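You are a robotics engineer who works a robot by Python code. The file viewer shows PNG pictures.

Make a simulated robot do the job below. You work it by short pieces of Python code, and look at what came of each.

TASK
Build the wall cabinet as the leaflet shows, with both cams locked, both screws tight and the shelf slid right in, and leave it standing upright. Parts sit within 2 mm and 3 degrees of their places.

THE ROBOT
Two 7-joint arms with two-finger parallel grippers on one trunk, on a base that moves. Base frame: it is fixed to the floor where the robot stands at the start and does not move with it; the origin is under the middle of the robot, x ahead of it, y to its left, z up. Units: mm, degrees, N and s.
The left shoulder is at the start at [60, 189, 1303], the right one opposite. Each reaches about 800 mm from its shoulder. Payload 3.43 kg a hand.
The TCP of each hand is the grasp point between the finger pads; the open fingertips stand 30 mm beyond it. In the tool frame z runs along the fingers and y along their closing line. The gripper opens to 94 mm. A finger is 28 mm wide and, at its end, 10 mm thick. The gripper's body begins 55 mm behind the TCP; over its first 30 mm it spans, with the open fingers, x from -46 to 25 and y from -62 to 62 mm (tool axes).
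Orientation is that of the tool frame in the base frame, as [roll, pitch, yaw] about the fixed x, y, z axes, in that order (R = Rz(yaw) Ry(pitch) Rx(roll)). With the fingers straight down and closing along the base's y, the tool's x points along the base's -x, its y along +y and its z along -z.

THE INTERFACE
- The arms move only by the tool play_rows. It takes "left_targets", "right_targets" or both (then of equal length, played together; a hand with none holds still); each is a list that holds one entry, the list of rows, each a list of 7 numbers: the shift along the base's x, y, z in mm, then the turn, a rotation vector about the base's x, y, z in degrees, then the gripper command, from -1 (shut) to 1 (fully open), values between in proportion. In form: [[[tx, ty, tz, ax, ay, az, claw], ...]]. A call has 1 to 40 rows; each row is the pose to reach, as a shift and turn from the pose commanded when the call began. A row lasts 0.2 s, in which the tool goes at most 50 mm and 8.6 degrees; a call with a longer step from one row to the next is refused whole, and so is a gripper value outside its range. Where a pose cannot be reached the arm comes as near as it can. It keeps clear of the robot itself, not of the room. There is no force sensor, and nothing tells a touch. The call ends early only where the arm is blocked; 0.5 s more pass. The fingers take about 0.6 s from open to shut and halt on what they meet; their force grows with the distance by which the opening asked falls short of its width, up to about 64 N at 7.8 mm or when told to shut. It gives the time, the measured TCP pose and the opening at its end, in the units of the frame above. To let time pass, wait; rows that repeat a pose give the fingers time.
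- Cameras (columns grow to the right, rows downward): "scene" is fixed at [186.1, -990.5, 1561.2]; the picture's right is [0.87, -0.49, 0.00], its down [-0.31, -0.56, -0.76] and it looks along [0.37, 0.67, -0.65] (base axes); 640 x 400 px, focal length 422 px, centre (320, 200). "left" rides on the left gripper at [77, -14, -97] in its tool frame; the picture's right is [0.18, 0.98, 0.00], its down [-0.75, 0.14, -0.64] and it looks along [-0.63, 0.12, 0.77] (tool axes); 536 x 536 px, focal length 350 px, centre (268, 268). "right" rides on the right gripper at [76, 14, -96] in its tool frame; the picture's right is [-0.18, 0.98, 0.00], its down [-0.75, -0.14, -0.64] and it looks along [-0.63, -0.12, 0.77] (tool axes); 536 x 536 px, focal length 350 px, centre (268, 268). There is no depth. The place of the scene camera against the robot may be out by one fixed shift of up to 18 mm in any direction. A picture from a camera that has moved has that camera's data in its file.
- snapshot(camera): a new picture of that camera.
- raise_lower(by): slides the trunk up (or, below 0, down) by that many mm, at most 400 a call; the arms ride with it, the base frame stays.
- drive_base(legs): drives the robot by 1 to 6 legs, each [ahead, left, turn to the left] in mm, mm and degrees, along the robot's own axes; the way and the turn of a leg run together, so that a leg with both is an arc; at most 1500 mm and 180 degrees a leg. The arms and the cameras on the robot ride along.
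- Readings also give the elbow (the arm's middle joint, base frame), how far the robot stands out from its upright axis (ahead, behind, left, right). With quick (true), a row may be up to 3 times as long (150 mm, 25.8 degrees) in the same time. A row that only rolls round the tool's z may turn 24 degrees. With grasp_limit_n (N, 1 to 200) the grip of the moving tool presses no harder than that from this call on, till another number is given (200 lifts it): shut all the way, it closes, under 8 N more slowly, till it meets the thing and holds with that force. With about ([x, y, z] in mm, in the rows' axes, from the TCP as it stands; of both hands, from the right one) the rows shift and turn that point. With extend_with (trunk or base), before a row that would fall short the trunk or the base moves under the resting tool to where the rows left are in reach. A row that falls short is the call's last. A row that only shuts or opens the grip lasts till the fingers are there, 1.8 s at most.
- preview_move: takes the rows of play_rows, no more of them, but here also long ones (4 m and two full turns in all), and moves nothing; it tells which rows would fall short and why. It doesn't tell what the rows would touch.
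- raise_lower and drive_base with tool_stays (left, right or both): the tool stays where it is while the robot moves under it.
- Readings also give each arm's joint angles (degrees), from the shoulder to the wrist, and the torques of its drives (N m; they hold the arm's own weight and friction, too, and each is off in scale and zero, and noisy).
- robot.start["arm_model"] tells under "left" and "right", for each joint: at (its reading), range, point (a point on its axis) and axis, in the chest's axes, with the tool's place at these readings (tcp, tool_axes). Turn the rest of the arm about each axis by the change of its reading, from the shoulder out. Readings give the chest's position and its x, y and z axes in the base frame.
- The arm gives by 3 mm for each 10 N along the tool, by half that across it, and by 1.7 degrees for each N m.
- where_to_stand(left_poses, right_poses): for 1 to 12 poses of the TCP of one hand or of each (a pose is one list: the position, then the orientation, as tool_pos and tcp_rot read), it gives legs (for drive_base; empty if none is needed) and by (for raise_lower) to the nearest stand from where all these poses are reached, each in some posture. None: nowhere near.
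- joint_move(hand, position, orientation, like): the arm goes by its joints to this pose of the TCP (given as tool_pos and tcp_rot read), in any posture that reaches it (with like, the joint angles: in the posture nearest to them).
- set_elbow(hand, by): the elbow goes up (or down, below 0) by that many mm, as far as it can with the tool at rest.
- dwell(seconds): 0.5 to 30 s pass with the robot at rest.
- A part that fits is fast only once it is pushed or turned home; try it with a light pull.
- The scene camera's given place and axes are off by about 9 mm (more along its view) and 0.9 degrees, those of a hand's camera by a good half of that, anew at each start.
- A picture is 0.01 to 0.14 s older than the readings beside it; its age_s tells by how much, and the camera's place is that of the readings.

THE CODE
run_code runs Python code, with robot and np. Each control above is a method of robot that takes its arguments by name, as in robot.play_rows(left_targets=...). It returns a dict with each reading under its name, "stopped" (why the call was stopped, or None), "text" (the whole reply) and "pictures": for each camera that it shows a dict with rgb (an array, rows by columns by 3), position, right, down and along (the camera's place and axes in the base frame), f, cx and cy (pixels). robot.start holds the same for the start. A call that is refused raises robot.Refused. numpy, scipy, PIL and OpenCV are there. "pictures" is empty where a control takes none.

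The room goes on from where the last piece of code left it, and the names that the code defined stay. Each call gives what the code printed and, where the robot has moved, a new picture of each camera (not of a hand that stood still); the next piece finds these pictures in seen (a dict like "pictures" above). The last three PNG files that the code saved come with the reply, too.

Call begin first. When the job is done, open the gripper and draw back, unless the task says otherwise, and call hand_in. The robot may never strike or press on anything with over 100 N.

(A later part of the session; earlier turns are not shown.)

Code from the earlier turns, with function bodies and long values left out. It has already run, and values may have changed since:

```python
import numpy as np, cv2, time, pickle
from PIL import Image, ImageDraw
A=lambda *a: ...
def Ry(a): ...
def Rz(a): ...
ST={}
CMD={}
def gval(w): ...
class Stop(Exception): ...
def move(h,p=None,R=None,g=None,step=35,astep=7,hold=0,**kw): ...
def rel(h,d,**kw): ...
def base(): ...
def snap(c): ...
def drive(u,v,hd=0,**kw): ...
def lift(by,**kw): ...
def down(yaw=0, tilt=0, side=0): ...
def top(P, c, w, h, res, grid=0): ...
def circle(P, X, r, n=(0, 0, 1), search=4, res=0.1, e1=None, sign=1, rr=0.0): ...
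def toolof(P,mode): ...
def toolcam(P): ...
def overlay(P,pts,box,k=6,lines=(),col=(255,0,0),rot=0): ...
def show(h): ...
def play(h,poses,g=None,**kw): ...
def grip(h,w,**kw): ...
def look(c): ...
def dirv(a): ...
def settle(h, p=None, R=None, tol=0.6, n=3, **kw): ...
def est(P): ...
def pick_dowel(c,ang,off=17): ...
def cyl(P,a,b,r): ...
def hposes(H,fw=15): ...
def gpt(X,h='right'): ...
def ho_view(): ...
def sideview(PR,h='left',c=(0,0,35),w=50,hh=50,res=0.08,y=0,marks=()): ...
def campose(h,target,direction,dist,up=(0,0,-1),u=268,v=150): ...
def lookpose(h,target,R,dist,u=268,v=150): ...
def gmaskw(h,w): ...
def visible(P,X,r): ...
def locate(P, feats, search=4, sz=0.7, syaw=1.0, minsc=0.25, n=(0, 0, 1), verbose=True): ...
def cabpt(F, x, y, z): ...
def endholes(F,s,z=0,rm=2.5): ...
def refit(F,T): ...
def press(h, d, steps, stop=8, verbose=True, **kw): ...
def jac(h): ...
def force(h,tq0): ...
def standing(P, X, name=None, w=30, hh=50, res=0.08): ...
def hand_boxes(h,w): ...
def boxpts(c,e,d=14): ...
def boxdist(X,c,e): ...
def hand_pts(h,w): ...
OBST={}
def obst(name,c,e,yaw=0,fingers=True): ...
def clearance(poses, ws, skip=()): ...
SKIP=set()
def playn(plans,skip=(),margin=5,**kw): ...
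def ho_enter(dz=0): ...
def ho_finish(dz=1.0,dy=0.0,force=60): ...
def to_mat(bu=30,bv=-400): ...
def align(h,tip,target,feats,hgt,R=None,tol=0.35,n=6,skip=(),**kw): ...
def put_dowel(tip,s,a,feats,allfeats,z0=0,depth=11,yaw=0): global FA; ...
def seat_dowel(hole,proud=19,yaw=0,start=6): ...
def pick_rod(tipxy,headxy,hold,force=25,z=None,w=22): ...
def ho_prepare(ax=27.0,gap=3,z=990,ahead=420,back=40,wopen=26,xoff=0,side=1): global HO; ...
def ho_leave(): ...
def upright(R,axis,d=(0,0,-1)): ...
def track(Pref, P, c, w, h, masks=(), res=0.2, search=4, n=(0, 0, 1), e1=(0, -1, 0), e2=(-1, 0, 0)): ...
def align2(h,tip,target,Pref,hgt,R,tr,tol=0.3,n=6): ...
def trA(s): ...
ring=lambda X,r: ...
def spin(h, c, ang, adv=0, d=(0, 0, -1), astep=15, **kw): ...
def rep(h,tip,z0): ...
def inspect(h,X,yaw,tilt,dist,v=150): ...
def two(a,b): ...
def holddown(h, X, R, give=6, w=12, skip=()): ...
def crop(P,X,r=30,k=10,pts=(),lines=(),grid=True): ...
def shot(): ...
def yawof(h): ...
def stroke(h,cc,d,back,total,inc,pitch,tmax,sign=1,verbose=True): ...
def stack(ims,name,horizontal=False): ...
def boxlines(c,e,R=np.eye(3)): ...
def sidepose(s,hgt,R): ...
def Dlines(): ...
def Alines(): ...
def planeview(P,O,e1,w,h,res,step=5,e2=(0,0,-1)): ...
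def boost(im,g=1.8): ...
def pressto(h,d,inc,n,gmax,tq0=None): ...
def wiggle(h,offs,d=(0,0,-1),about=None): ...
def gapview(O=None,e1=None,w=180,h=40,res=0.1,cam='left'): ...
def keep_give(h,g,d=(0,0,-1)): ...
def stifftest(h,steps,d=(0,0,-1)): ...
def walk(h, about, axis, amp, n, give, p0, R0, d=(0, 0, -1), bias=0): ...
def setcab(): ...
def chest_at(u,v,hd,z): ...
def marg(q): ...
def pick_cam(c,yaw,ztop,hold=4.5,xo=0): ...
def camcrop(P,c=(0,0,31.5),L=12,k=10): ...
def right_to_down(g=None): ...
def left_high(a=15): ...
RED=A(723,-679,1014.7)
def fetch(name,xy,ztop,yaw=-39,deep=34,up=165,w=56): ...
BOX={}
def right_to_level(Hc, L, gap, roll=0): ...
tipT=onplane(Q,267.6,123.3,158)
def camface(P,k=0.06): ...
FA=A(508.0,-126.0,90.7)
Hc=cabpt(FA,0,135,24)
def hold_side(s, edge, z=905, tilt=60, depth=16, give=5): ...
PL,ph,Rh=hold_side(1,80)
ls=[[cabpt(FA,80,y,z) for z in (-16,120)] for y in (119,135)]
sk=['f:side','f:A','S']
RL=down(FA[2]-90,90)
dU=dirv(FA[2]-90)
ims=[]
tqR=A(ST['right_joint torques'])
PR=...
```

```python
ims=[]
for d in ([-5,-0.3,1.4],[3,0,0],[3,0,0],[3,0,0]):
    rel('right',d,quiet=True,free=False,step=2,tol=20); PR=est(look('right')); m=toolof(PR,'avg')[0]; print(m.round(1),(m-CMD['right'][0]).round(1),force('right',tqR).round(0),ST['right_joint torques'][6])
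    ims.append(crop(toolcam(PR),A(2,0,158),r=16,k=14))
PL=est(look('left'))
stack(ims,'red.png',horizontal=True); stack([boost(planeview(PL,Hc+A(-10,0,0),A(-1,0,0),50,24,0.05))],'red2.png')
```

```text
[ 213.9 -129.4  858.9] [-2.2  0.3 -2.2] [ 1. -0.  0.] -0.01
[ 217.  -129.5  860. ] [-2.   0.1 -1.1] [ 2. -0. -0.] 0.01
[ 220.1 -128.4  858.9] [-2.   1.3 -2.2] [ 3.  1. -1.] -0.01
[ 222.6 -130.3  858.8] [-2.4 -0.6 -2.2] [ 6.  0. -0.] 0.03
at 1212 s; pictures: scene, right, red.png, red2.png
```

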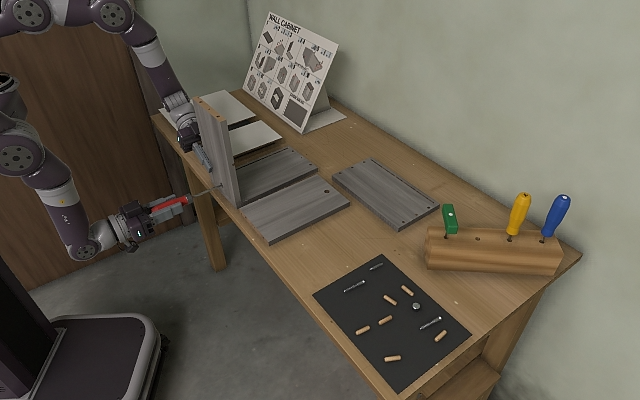

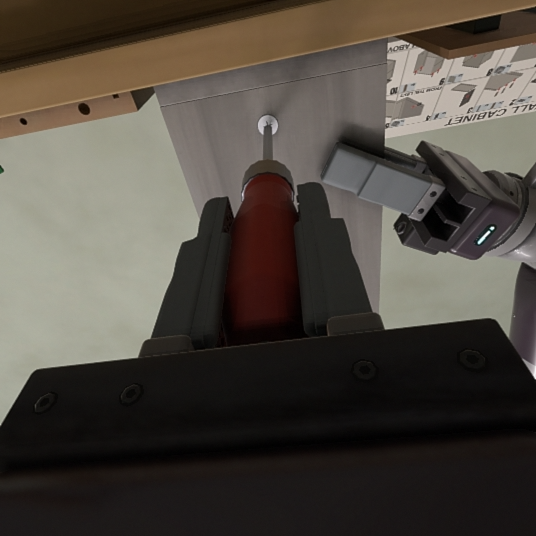

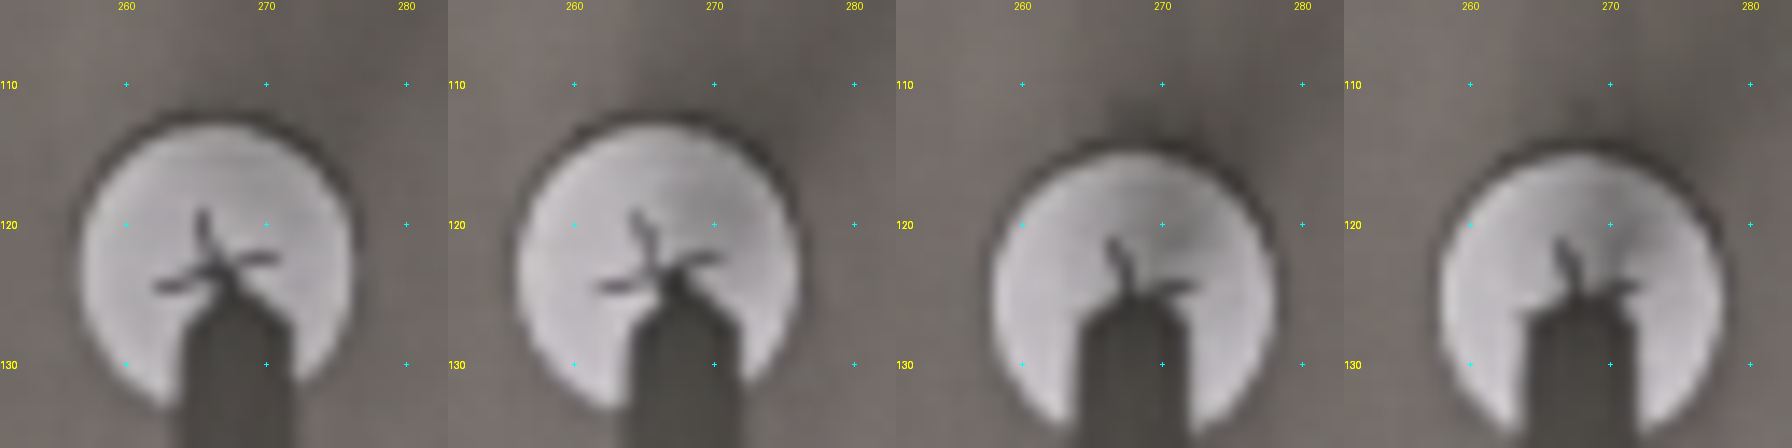

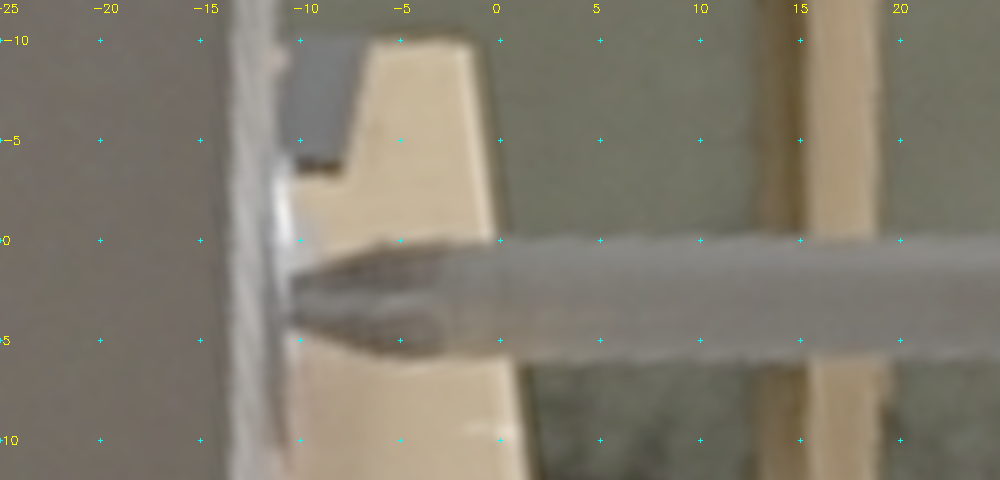

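```python
cc=CMD['right'][0]+CMD['right'][1]@tipT; ims=[]
for i in range(6):
    a,log=stroke('right',cc,dU,0,10,10,0,0.25); PL=est(look('left')); m=toolof(snap('right'),'avg')[0]; print(ST['right_joint angles'][6],(m-CMD['right'][0]).round(1))
    ims.append(boost(planeview(PL,Hc+A(-3,0,-3),A(-1,0,0),24,20,0.08)))
    if log[-1]>0.25: break
stack(ims,'red2.png',horizontal=True)
```

```text
turned 10 t7 [-0.04]
9.8 [ 1.  -0.  -1.1]
  turned 10 t7 [-0.03]
19.8 [ 1.4  0.  -0.7]
  turned 10 t7 [-0.06]
30.1 [1.9 0.5 1.1]
  turned 10 t7 [0.03]
39.9 [1.3 1.1 0.3]
  turned 10 t7 [0.03]
50.0 [ 1.4  1.4 -0.6]
  turned 10 t7 [0.0]
60.1 [ 1.   0.8 -0.3]
at 1217 s; pictures: scene, right, red2.png
```

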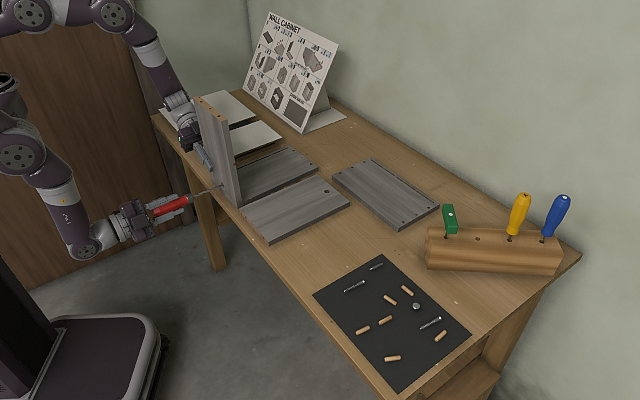

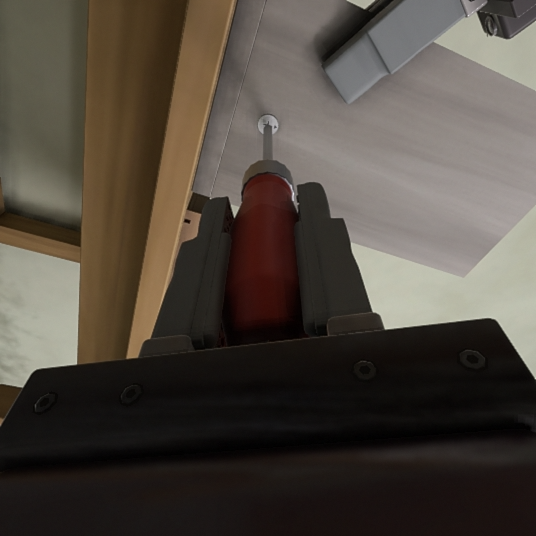

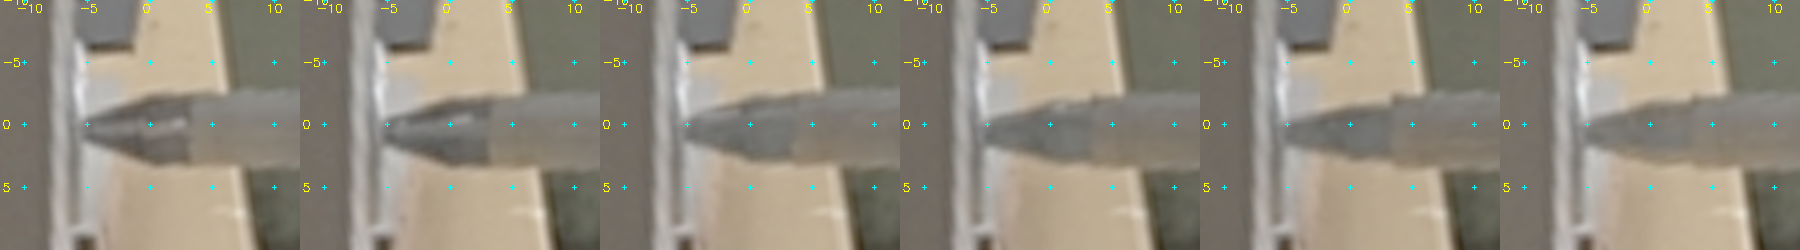

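```python
ims=[]
rel('right',dU*7,quiet=True,free=False,step=2,tol=20); show('right'); show('left')
cc=CMD['right'][0]+CMD['right'][1]@tipT
for i in range(7):
    a,log=stroke('right',cc,dU,0,6,6,0,0.25); PL=est(look('left')); m=toolof(snap('right'),'avg')[0]; print(ST['right_joint angles'][6],(m-CMD['right'][0]).round(1))
    ims.append(boost(planeview(PL,Hc+A(-1,0,-3),A(-1,0,0),21,20,0.08)))
    if log[-1]>0.2: break
stack(ims,'red2.png',horizontal=True)
```

```text
right t=1218.3 p [ 227.4 -130.3  861.5] rpy [90.1 29.8 90.5] w 26.8 | m-c [-4.6 -0.3  0.1] [ 0.2 -0.  -0.3] q [-33  77  64  41  -2 -92  60]
left t=1218.3 p [379.2 -64.1 906.1] rpy [179.9  60.3  90.6] w 19.8 | m-c [-1.  -0.6  7.1] [-0.2  0.  -0. ] q [ 24  72  16  80 -85 -58  14]
  turned 6 t7 [0.03]
66.2 [-2.1  1.3  0.7]
  turned 6 t7 [0.03]
71.7 [-2.3  0.7 -1.5]
  turned 6 t7 [0.57]
77.7 [-1.8  0.4 -0.9]
at 1222 s; pictures: scene, right, red2.png
```

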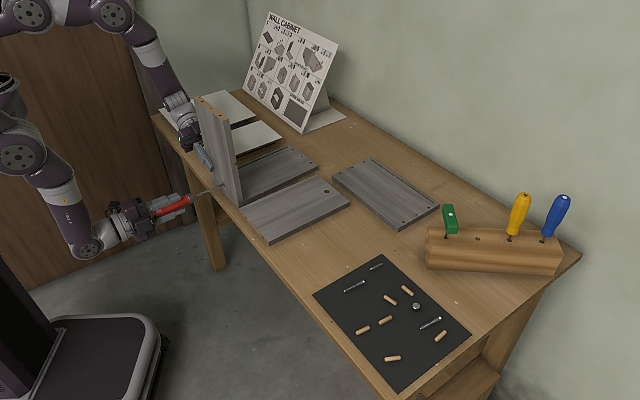

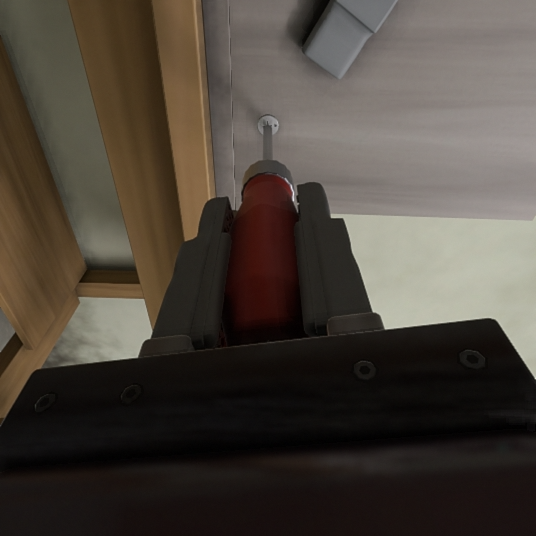

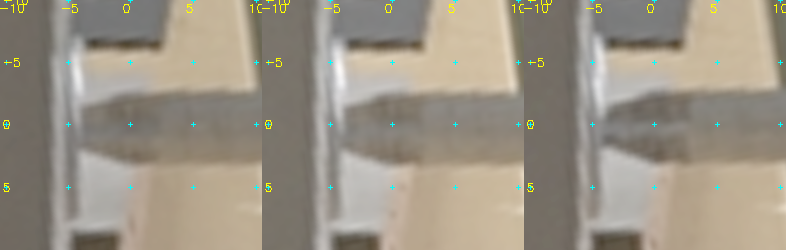

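```python
PR=est(look('right')); ims=[camface(PR)]
rel('right',dU*5,quiet=True,free=False,step=2,tol=20); show('right'); print(ST['right_joint torques'][6],force('right',tqR).round(0))
cc=CMD['right'][0]+CMD['right'][1]@tipT
a,log=stroke('right',cc,dU,0,9,1.5,0,0.72); PR=est(look('right')); ims.append(camface(PR)); show('right')
PL=est(look('left')); ims.append(boost(planeview(PL,Hc+A(-1,0,-3),A(-1,0,0),26,26,0.06)))
stack(ims,'red2.png',horizontal=True)
```

```text
right t=1223.3 p [ 231.9 -130.1  860.6] rpy [90.3 12.5 90.6] w 26.8 | m-c [-5.1  0.  -0.8] [-0.5  0.2 -0.2] q [-33  77  63  41  -2 -91  78]
0.24 [14.  2.  1.]
  turned 9.0 t7 [0.56, 0.2, 0.47, -0.05, 0.53, 1.05]
right t=1229.3 p [ 232.  -129.4  860.8] rpy [90.3  3.2 90.7] w 26.8 | m-c [-5.   0.8 -0.5] [-0.2  0.2 -0.1] q [-33  77  63  41  -2 -91  87]
at 1230 s; pictures: scene, right, red2.png
```

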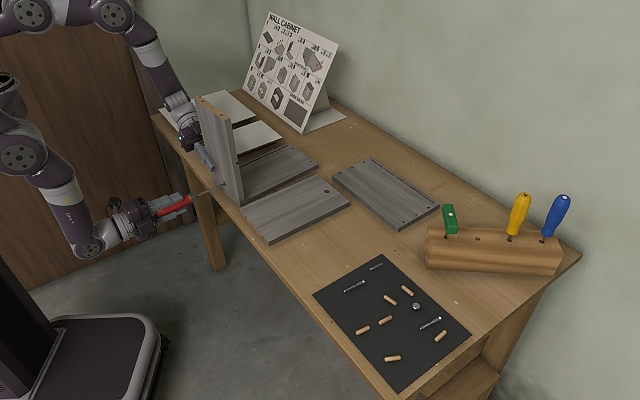

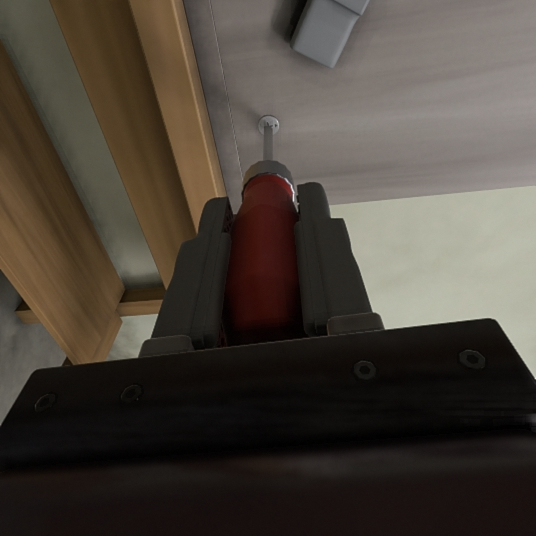

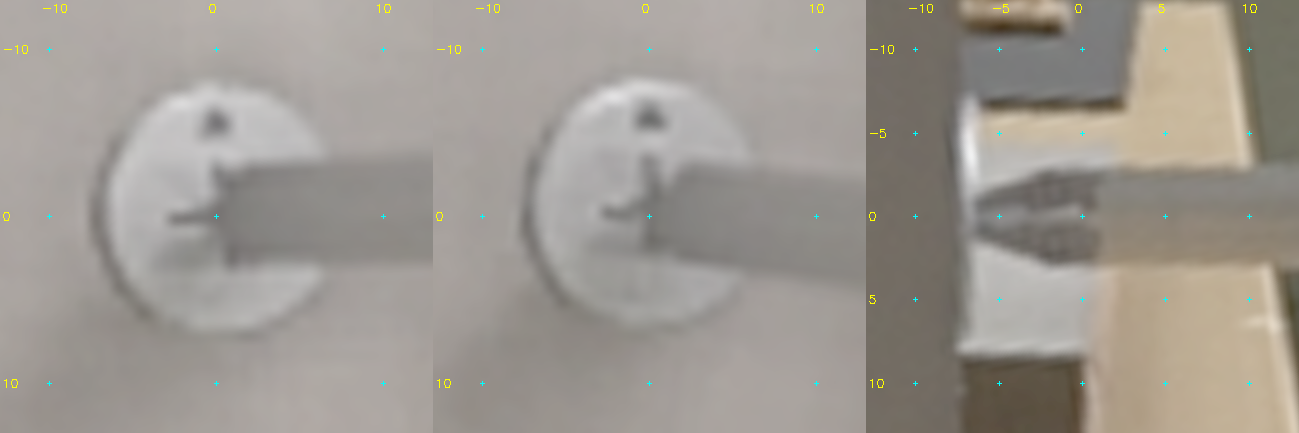

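```python
spin('right',cc,-4,d=dU); rel('right',-dU*18,quiet=True,free=False,step=3,tol=20); rel('right',-dU*25,quiet=True)
spin('right',cc,-83,d=dU,astep=12)
m,Rm=toolof(snap('left'),'avg'); move('left',m,quiet=True,free=False,skip=sk,tol=20); grip('left',50,skip=sk)
rel('left',-dirv(FA[2]-180)*60+A(0,0,15),quiet=True,skip=sk,step=15)
PR=est(settle('right',n=1)); PL=est(look('left'))
stack([boost(planeview(PR,Hc+A(3,0,-10),-dirv(FA[2]),190,80,0.11,step=10))],'red.png')
```

```text
at 1239 s; pictures: scene, right, left, red.png
```

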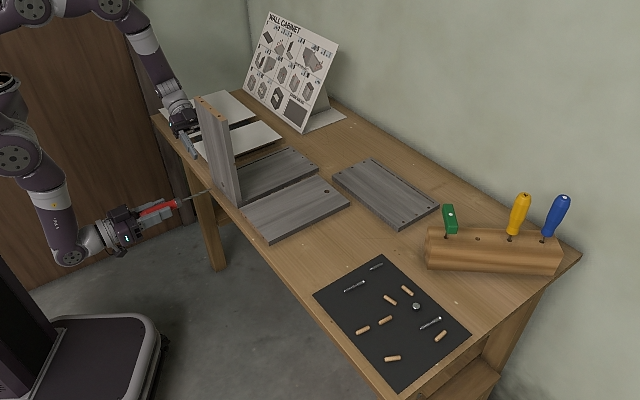

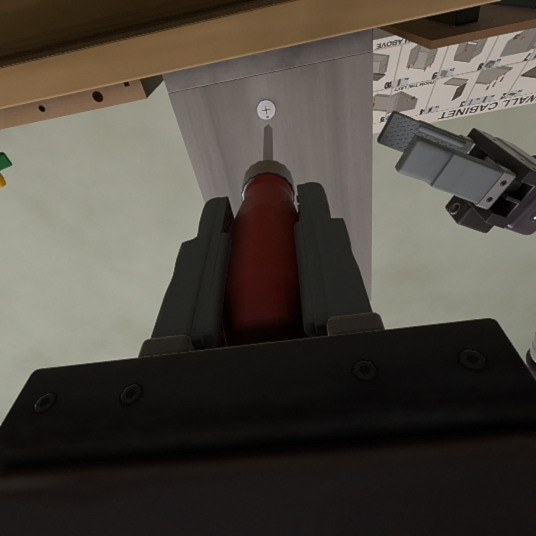

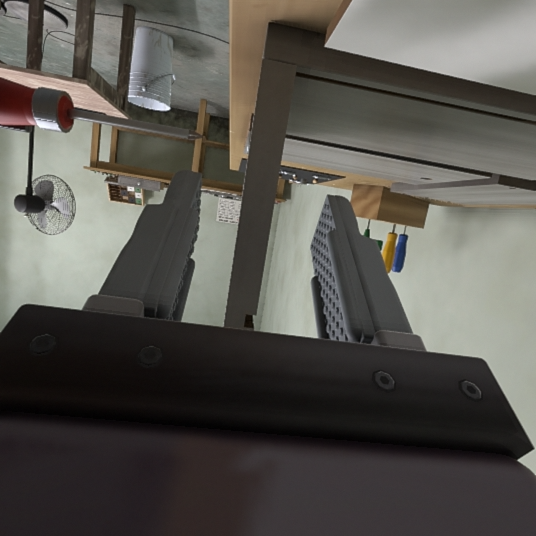

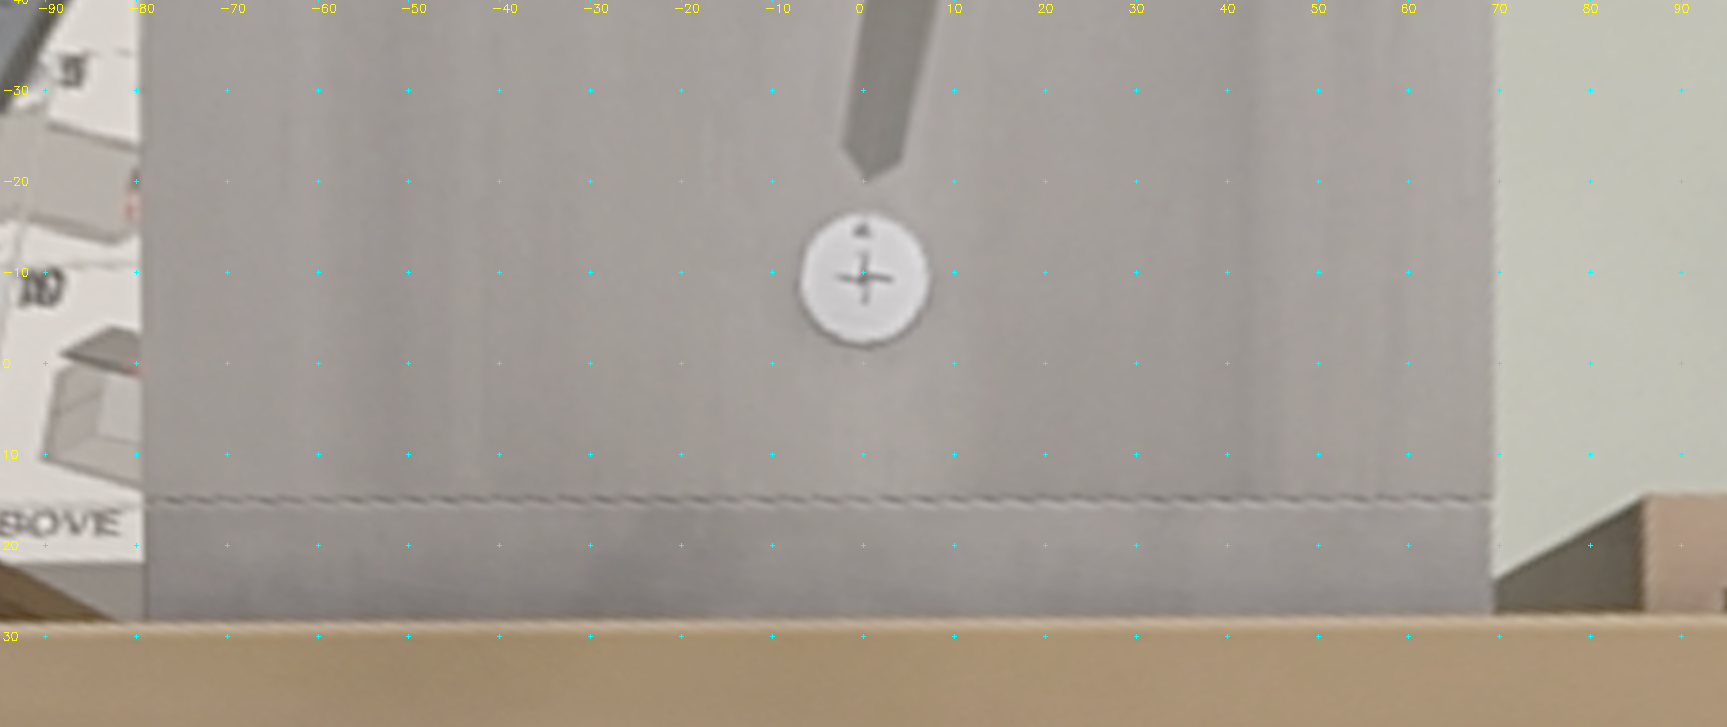

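```python
SKIP.discard('f:A')
move('left',A(380,70,950),down(-60,55),quiet=True)
move('right',A(150,-170,875),down(-10,78),quiet=True)
lift(105)
right_to_down()
left_high()
def left_to_down(z=1200,rad=430,a=15):
    b=base(); hd=b[2]; SL=A(b[0],b[1],0)+Rz(hd)@A(60,189,0)
    move('left',SL+dirv(hd+a)*rad+A(0,0,z),down(hd+a,0),quiet=True); show('left')
left_to_down(1180)
move('right',CMD['right'][0]*A(1,1,0)+A(0,0,1150),quiet=True)
drive(-120,-470,0)
drive(170,-470,0)
```

```text
chest [-170.77   63.39 1352.1 ] None
right t=1247.2 p [ 114.8 -359.7 1101.9] rpy [179.9   0.1 145.5] w 26.7 | m-c [-0.1  0.  -0.1] [ 0. -0.  0.] q [ 0 30 38 80  0 32  0]
left t=1250.5 p [ 474.2   14.2 1200.3] rpy [180.   60.2 160.9] w 50.0 | m-c [ 0.3 -0.5  0.1] [-0.  -0.1  0.1] q [ 15  31  23 109   0 -44   0]
left t=1252.9 p [ 387.7   48.3 1179.2] rpy [180.   -0.1 160.2] w 50.0 | m-c [-0.2  0.7 -0.2] [ 0.   0.  -0.1] q [16 37  7 97  0 38 -1]
base [-126.2  -464.66    0.  ] None stands out [525.0, 265.0, 356.0, 257.0]
base [ 174.28 -472.16   -0.2 ] None stands out [525.0, 245.0, 357.0, 257.0]
at 1262 s; pictures: scene, right, left
```

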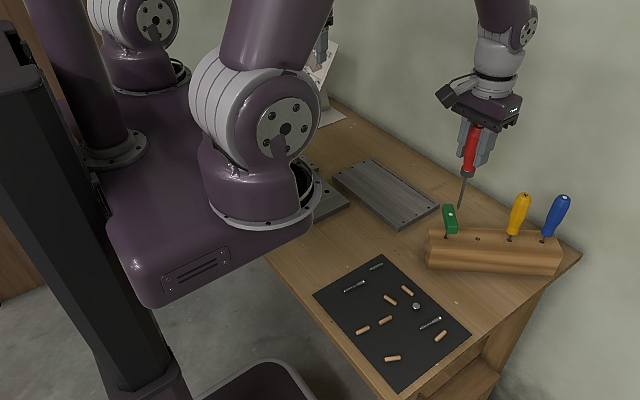

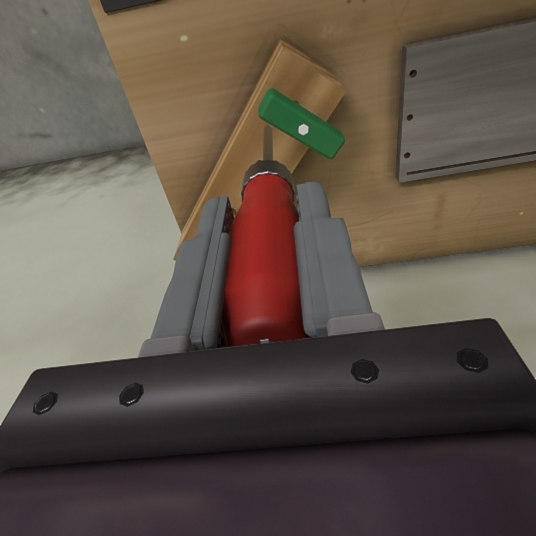

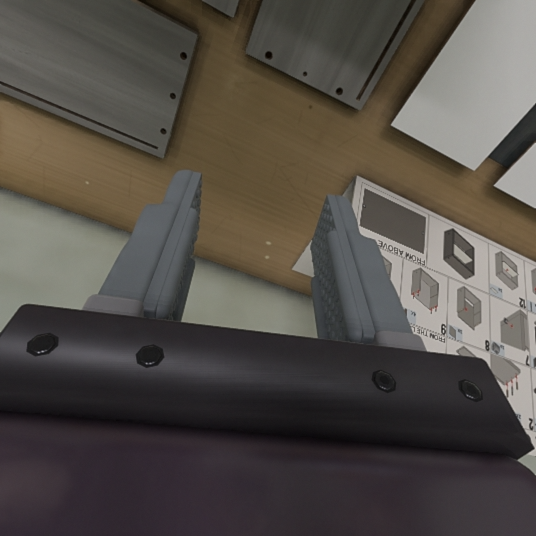

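```python
def hover_hole(hole,tip,yaw=-39,hgt=25,r=5.75):
    R=down(yaw); p=A(hole)+A(0,0,hgt)-R@tip
    move('right',A(p[0],p[1],CMD['right'][0][2]),R,quiet=True)
    P=est(settle('right',p,R,step=15)); c=circle(P,hole,r,search=4); pe,Re=P['est']; e=(c[0]-(pe+Re@tip))*A(1,1,0); print('hole',c,'err',e)
    return P,e
HRED=A(725.3,-680,889)
P,e=hover_hole(HRED,A(-0.5,-0.2,156))
stack([crop(toolcam(P),A(0,0,168),r=25,k=12)],'red.png')
```

```text
hole (array([ 726.8, -679.4,  889. ]), 0.5365513563156128, 5.75) err [ 1.84 -0.46 -0.  ]
at 1266 s; pictures: scene, right, red.png
```

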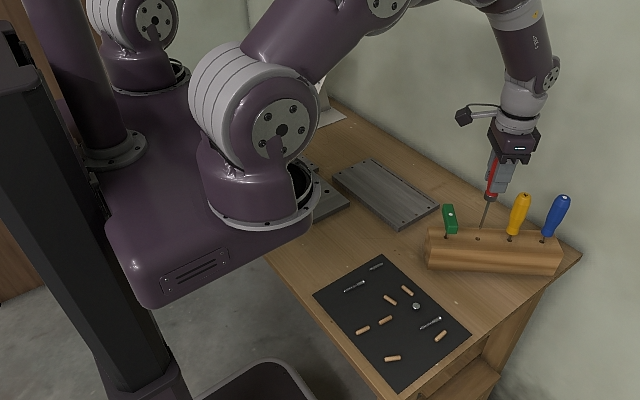

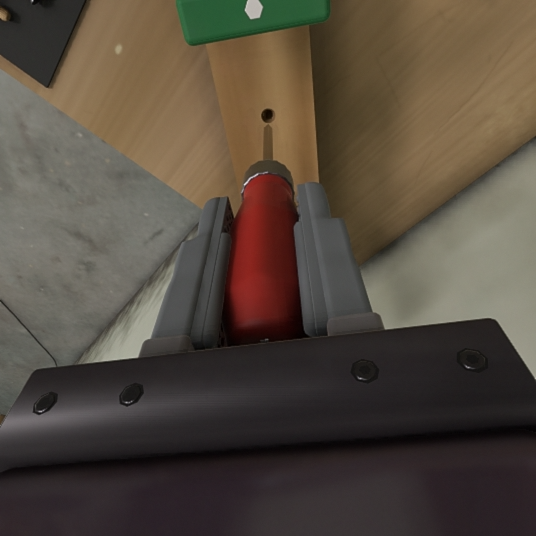

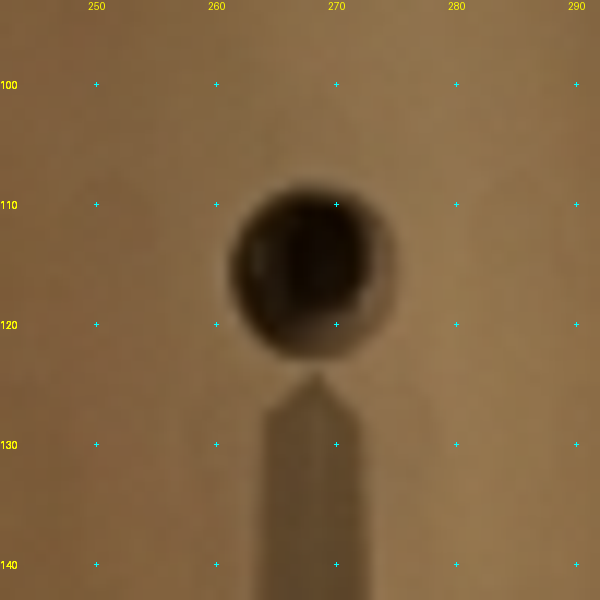

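```python
def stow(name,e,zrest,up=75):
    sk=['f:block']
    rel('right',e*0.8,quiet=True,free=False); z=CMD['right'][0][2]
    log=press('right',(0,0,-1),[20,32,45,z-zrest-8,z-zrest-3,z-zrest,z-zrest+3,z-zrest+6],stop=2.8,skip=sk)
    m=toolof(snap('right'),'avg')[0]; print('rest z',m[2].round(1))
    if m[2]>zrest+8: raise Stop('not down')
    move('right',A(CMD['right'][0][0],CMD['right'][0][1],m[2]+0.5),quiet=True,free=False,skip=sk)
    grip('right',56,skip=sk); rel('right',[0,0,up],quiet=True,step=15,skip=sk); OBST[name]=BOX[name]
    return est(look('right'))
P=stow('red',e,979)
stack([Image.fromarray(top(P,RED,70,70,0.12,10))],'red.png')
```

```text
cmd 20.0 real 19.2 give 0.8 lat [-1.4  0.4  0. ] F [-0.  0.  0.]
  cmd 32.0 real 31.4 give 0.6 lat [-1.   1.4  0. ] F [-0. -0. -0.]
  cmd 45.0 real 45.2 give -0.2 lat [-1.1 -0.6  0. ] F [-1.  1.  0.]
  cmd 82.7 real 82.5 give 0.2 lat [-0.7 -0.1  0. ] F [-0.  0. -0.]
  cmd 87.7 real 87.6 give 0.2 lat [-1.   0.1  0. ] F [-1.  1.  1.]
  cmd 90.7 real 89.8 give 0.9 lat [-0.7 -0.2  0. ] F [-1.  1.  1.]
  cmd 93.7 real 92.5 give 1.2 lat [-0.3 -0.3  0. ] F [ 1.  1. -2.]
  cmd 96.7 real 92.6 give 4.1 lat [-0.5 -0.3  0. ] F [ 1.  1. -7.]
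rest z 976.8
at 1279 s; pictures: scene, right, red.png
```

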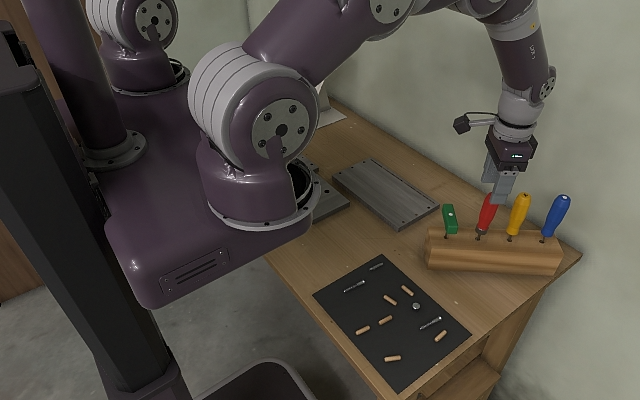

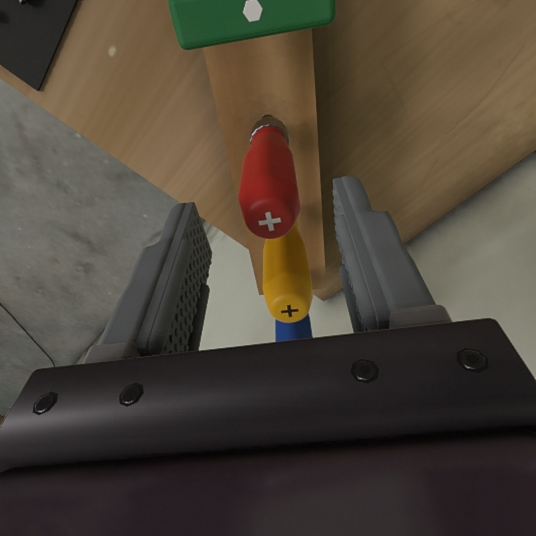

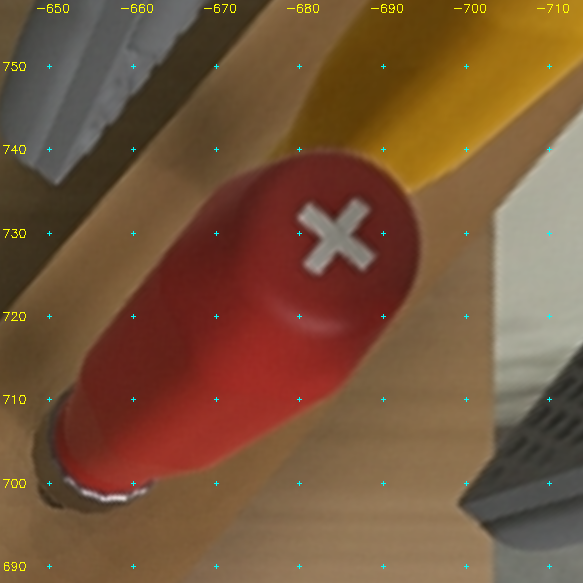

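```python
b=base(); move('right',A(b[0]+470,b[1]-189,1170),down(0),quiet=True)
drive(20,-470,0); drive(20,-20,0)
move('right',cabpt(FA,-10,127,330),down(FA[2]),g=gval(50),quiet=True); P=est(settle('right',n=1)); show('right')
T=locate(P,endholes(FA,1,250)+endholes(FA,-1,0),search=7); FA=refit(FA,T); print(FA); setcab()
```

```text
base [  21.28 -473.96   -0.3 ] None stands out [530.0, 250.0, 357.0, 257.0]
base [ 16.22 -24.29   0.2 ] None stands out [525.0, 250.0, 354.0, 259.0]
right t=1288.6 p [ 381.6 -135.  1166. ] rpy [-179.7   -0.1  -89.5] w 49.5 | m-c [0.1 0.2 0.1] [-0. -0. -0.] q [-14   6  43 105   0  26 -76]
locate n=6 shift [ 4.11 -0.47 -0.51] yaw 0.47 res px 0.29 sc [1.32, 1.14, 0.98, 0.67, 0.52, 0.55]
[ 512.11 -126.47   91.17]
at 1289 s; pictures: scene, right, left
```

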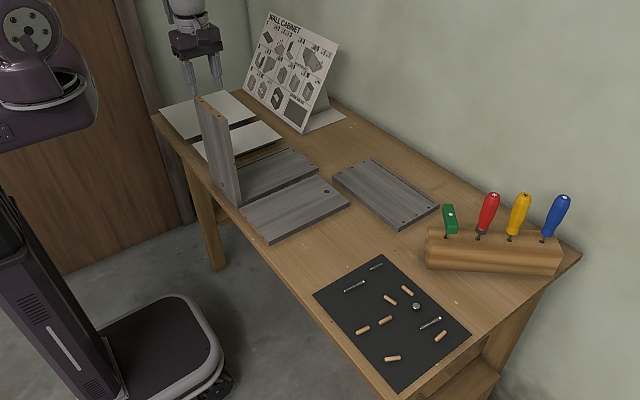

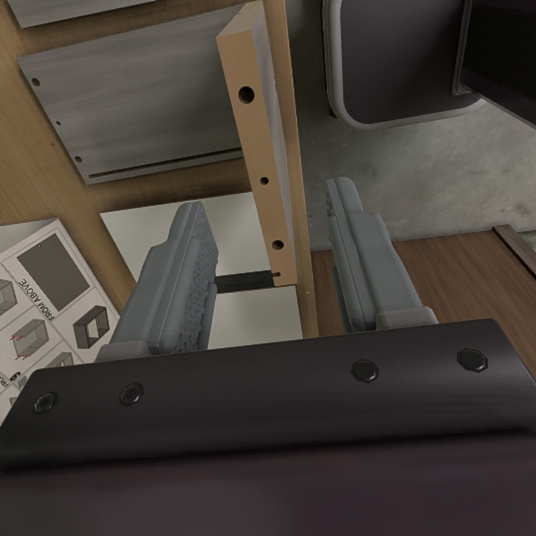

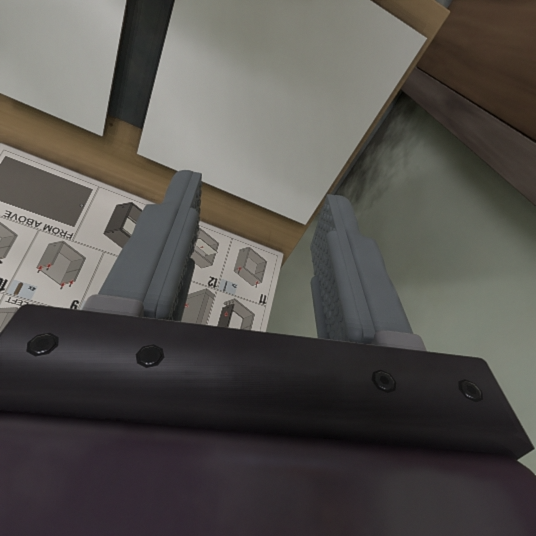

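```python
sk=['f:side','side']
Rg=down(FA[2]); pg=cabpt(FA,5,127,222)
settle('right',pg+A(0,0,70),Rg,step=15,skip=sk); settle('right',pg,Rg,step=15,skip=sk,n=2)
t0=A(ST['right_joint torques']); J0=jac('right')
print(grip('right',0,grasp_limit_n=200,skip=sk)); 
for k in ('side','A'): OBST.pop(k)
rel('right',[0,0,15],quiet=True,free=False,step=4); rel('right',[0,0,38],quiet=True,free=False,step=8); show('right')
t1=A(ST['right_joint torques']); print(t0,t1,np.linalg.lstsq(J0.T,t1-t0,rcond=None)[0].round(2))
```

```text
19.9
right t=1295.7 p [ 385.3 -126.3 1109.8] rpy [179.6  -1.1 -89.5] w 20.2 | m-c [ 0.4 -1.7 -0.9] [-1.   0.4 -0.5] q [-16  15  46 100  -3  19 -71]
[  0.09 -10.9   -5.64  -2.51   0.     0.04  -0.04] [  0.57 -13.15  -7.99  -5.75   0.84  -0.62  -0.79] [ 8.41 -1.66  1.35  7.65  3.09  0.75]
at 1296 s; pictures: scene, right
```

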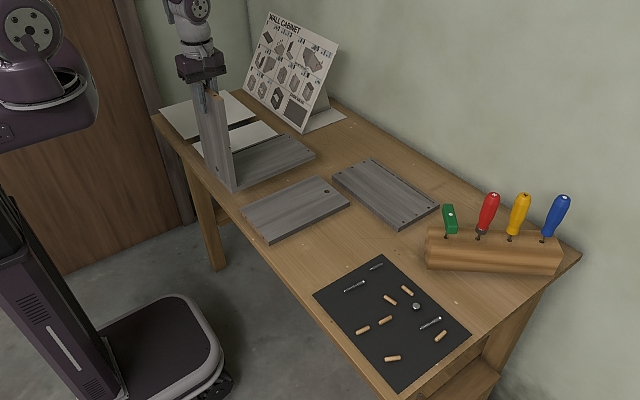

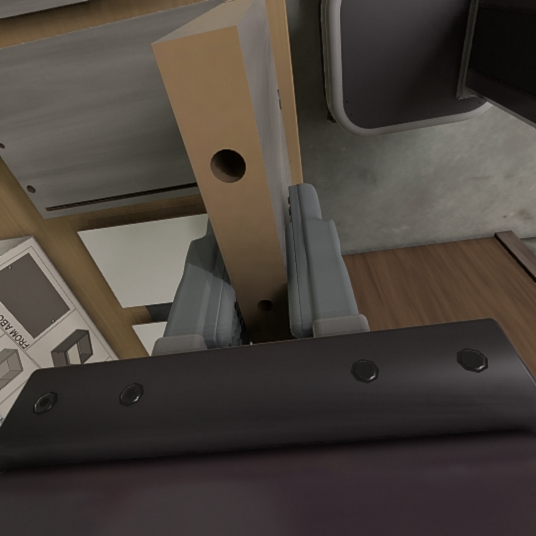

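```python
F0=FA.copy(); F1=A(494,-112,-90.0)
def cabpath(F0,F1,loc,dz,n,Rloc):
    out=[]
    for i in range(1,n+1):
        k=i/n; k=k*k*(3-2*k)*0.5+k*0.5; F=F0+(F1-F0)*k; out.append((cabpt(F,loc[0],loc[1],loc[2]+dz),Rz(F[2])@Rloc))
    return out
rel('right',[0,0,7],quiet=True,free=False)
ps=cabpath(F0,F1,(5,127,222),60,38,down(0))
play('right',ps,quiet=True,free=False,tol=10); show('right')
```

```text
right t=1306.9 p [ 619.7 -117.2 1118.3] rpy [-179.6    0.1   90. ] w 19.6 | m-c [-1.3 -0.2  0.5] [-0.1  0.4 -0. ] q [-10  72 -11  65   0  54 100]
at 1307 s; pictures: scene, right
```

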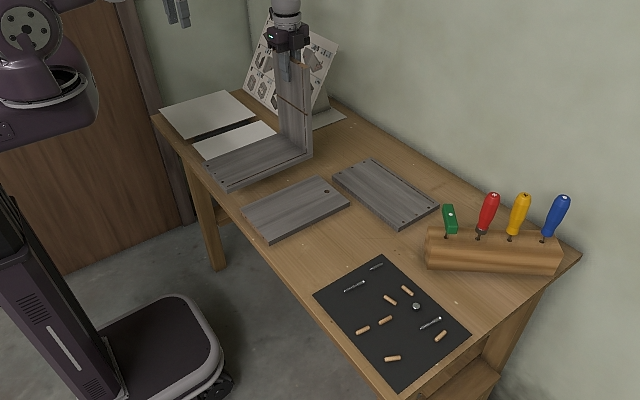

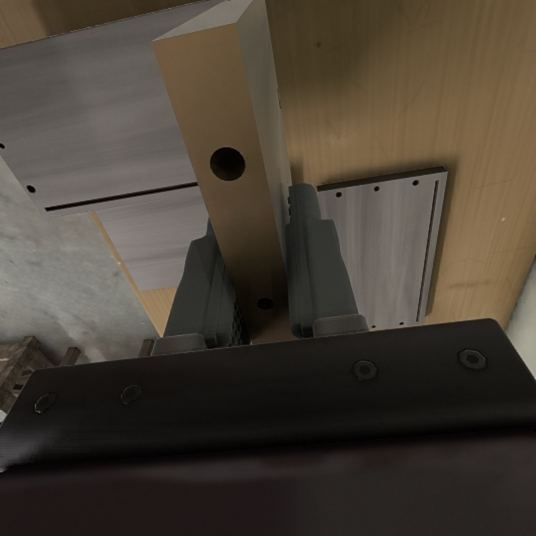

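```python
rel('right',[0,0,-45],quiet=True,free=False,step=12); rel('right',[0,0,-16],quiet=True,free=False,step=4); show('right')
grip('right',50); rel('right',[0,0,80],quiet=True,step=15)
FA=F1.copy(); setcab()
move('right',cabpt(FA,-20,40,340),down(-60),quiet=True); P=est(settle('right',n=1)); show('right')
stack([top(P,cabpt(FA,5,0,0),220,320,0.3,20)],'A.png')
```

```text
right t=1309.3 p [ 619.9 -115.9 1059.9] rpy [-179.8    0.    90. ] w 19.6 | m-c [-1.1  1.1  3.1] [ 0.   0.2 -0. ] q [-10  79  -9  60   0  50 100]
PREVIEW right hand would fall short: row 6 (row 6: joint 6 at its end (1 is at the shoulder); short by 4.0 mm and 0.0 degrees; the last pose is in reach with the trunk moved by 50.0 mm; with extend_with the robot looks for a place from which the rows are in reach)
Traceback (most recent call last):
  File "code169", line 3, in <module>
    grip('right',50); rel('right',[0,0,80],quiet=True,step=15)
                      ~~~^^^^^^^^^^^^^^^^^^^^^^^^^^^^^^^^^^^^^
Stop: preview
at 1311 s; pictures: scene, right
```

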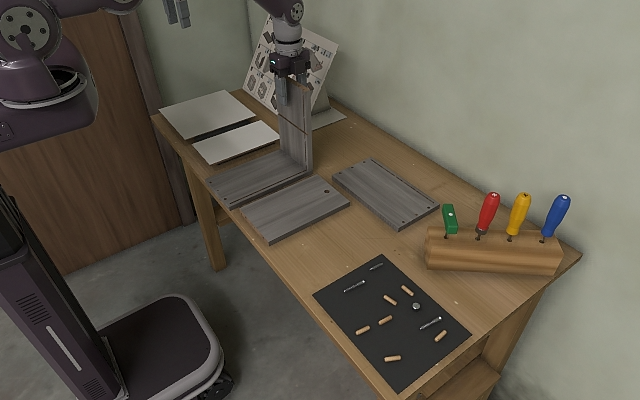

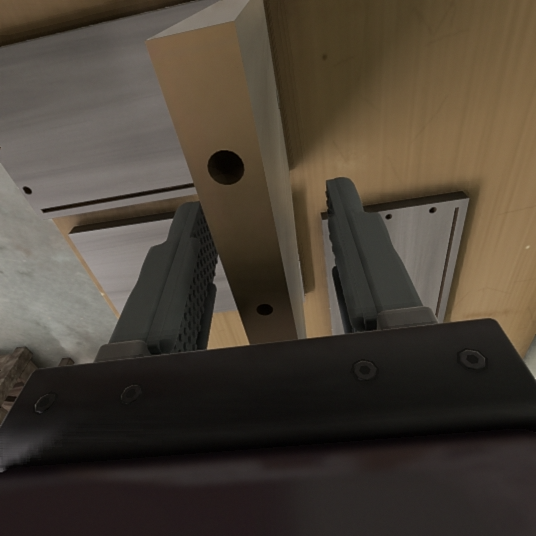

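```python
rel('right',[0,0,45],quiet=True,step=15)
move('right',CMD['right'][0]+A(0,0,35),Ry(-6)@CMD['right'][1],quiet=True,step=15)
FA=F1.copy(); setcab()
move('right',cabpt(FA,-20,0,320),down(-60),quiet=True)
move('right',cabpt(FA,0,-70,150),down(0),quiet=True); P=est(settle('right',n=1)); show('right')
T=locate(P,endholes(FA,-1,0),search=7); FA=refit(FA,T); print(FA); setcab()
stack([top(P,cabpt(FA,5,-40,0),220,240,0.3,20)],'A.png')
```

```text
right t=1317.0 p [ 424.5 -110.7  987.6] rpy [-179.9   -0.3 -179.8] w 49.8 | m-c [0.2 0.6 0.8] [-0. -0. -0.] q [-16  59  14 102   0   6  16]
locate n=3 shift [-1.6  -0.7   0.65] yaw 0.22 res px 0.24 sc [1.09, 1.23, 1.42]
[ 492.4  -112.21  -89.78]
at 1317 s; pictures: scene, right, A.png
```

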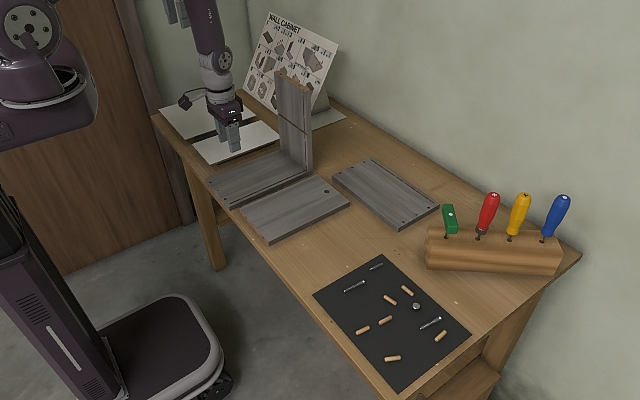

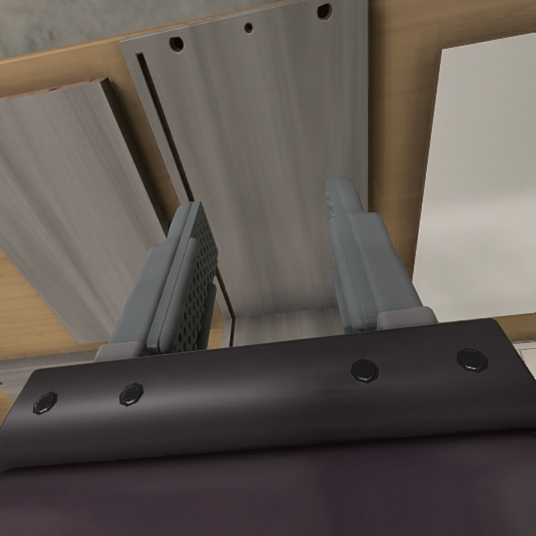

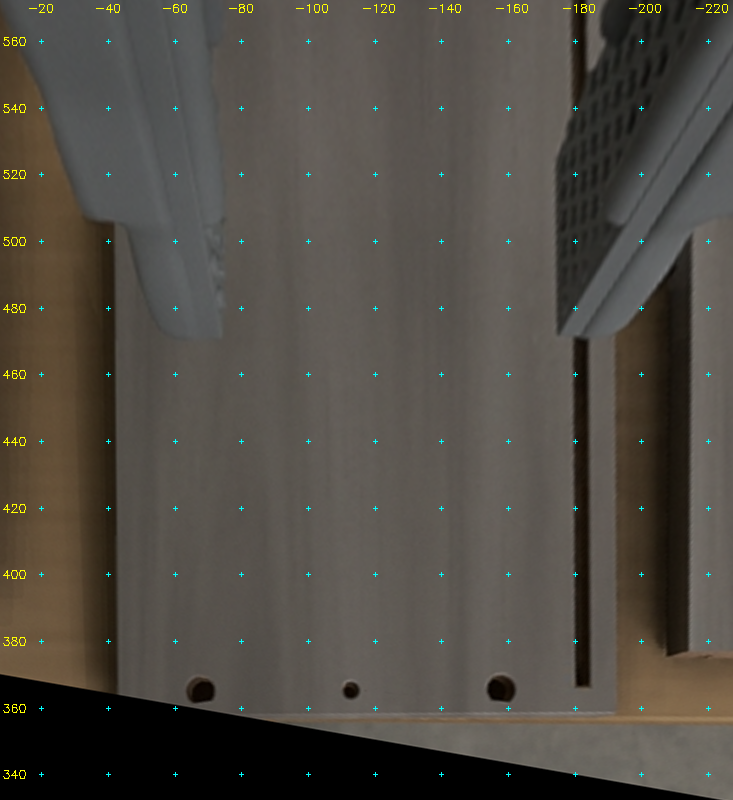

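```python
import linecache
ks=sorted([k for k in linecache.cache if str(k).startswith('code')],key=lambda s:int(s[4:]))
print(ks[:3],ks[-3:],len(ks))
for k in ks:
    src=''.join(linecache.cache[k][2])
    if int(k[4:])<99 and any(w in src for w in ('put_dowel(','pick_rod(','ho_prepare(','align2(','seat_dowel(')):
        body=[];skipd=False
        for l in src.split('\n'):
            if l.startswith('def '): skipd=True; body.append(l[:40]+' ...'); continue
            if skipd and (l.startswith(' ') or l==''): continue
            skipd=False; body.append(l)
        print('#####',k); print('\n'.join(body)[:1500])
```

```text
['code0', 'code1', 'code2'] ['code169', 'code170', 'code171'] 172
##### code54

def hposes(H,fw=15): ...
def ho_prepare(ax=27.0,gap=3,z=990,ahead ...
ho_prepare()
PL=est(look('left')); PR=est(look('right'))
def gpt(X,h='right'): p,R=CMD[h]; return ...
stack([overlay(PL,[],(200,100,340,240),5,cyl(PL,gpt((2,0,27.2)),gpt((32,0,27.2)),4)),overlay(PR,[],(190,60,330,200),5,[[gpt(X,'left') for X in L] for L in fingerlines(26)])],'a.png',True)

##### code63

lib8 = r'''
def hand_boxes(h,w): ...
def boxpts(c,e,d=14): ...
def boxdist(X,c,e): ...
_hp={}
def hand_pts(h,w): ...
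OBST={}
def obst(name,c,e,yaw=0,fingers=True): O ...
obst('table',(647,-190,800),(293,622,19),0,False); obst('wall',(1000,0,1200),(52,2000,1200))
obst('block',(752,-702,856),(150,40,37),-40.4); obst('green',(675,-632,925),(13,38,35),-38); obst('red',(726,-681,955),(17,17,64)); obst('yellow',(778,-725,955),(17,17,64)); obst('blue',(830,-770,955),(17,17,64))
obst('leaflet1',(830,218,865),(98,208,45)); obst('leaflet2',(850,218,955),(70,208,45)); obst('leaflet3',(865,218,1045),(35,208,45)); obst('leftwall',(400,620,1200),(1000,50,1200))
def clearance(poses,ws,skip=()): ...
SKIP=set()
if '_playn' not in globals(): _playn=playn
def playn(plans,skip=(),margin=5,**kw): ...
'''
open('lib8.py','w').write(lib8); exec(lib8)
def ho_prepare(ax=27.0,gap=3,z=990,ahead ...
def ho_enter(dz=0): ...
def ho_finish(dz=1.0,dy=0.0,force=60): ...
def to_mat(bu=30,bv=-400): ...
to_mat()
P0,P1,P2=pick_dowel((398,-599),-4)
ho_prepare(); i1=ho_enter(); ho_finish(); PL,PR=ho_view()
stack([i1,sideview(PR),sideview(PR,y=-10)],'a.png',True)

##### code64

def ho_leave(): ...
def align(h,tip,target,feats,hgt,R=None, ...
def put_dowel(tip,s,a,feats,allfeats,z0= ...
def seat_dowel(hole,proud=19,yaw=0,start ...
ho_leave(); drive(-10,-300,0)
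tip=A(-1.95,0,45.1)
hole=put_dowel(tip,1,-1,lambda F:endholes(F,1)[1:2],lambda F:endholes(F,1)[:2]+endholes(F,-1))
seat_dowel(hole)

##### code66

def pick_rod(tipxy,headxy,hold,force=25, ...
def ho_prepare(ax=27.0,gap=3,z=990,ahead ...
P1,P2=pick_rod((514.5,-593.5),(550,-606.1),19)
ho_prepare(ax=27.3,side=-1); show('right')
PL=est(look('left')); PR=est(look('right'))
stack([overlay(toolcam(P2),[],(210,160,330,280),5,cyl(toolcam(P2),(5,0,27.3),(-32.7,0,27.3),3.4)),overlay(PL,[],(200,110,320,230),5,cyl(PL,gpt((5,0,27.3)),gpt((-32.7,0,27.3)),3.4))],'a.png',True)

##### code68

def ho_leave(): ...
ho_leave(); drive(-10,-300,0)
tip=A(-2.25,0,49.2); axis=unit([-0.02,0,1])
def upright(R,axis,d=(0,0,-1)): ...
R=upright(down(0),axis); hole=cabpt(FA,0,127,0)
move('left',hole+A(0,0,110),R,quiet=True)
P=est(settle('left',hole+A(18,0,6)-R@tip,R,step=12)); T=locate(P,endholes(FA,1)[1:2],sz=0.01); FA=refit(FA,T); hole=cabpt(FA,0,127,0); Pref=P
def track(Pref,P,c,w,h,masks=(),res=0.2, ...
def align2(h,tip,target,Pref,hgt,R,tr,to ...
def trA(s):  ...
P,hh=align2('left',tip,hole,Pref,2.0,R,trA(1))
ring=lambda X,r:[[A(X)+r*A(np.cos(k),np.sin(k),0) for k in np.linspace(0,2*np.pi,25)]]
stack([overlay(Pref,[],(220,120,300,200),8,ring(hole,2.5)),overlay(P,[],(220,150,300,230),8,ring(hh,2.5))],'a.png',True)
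at 1317 s; pictures: none, as the robot has not moved
```

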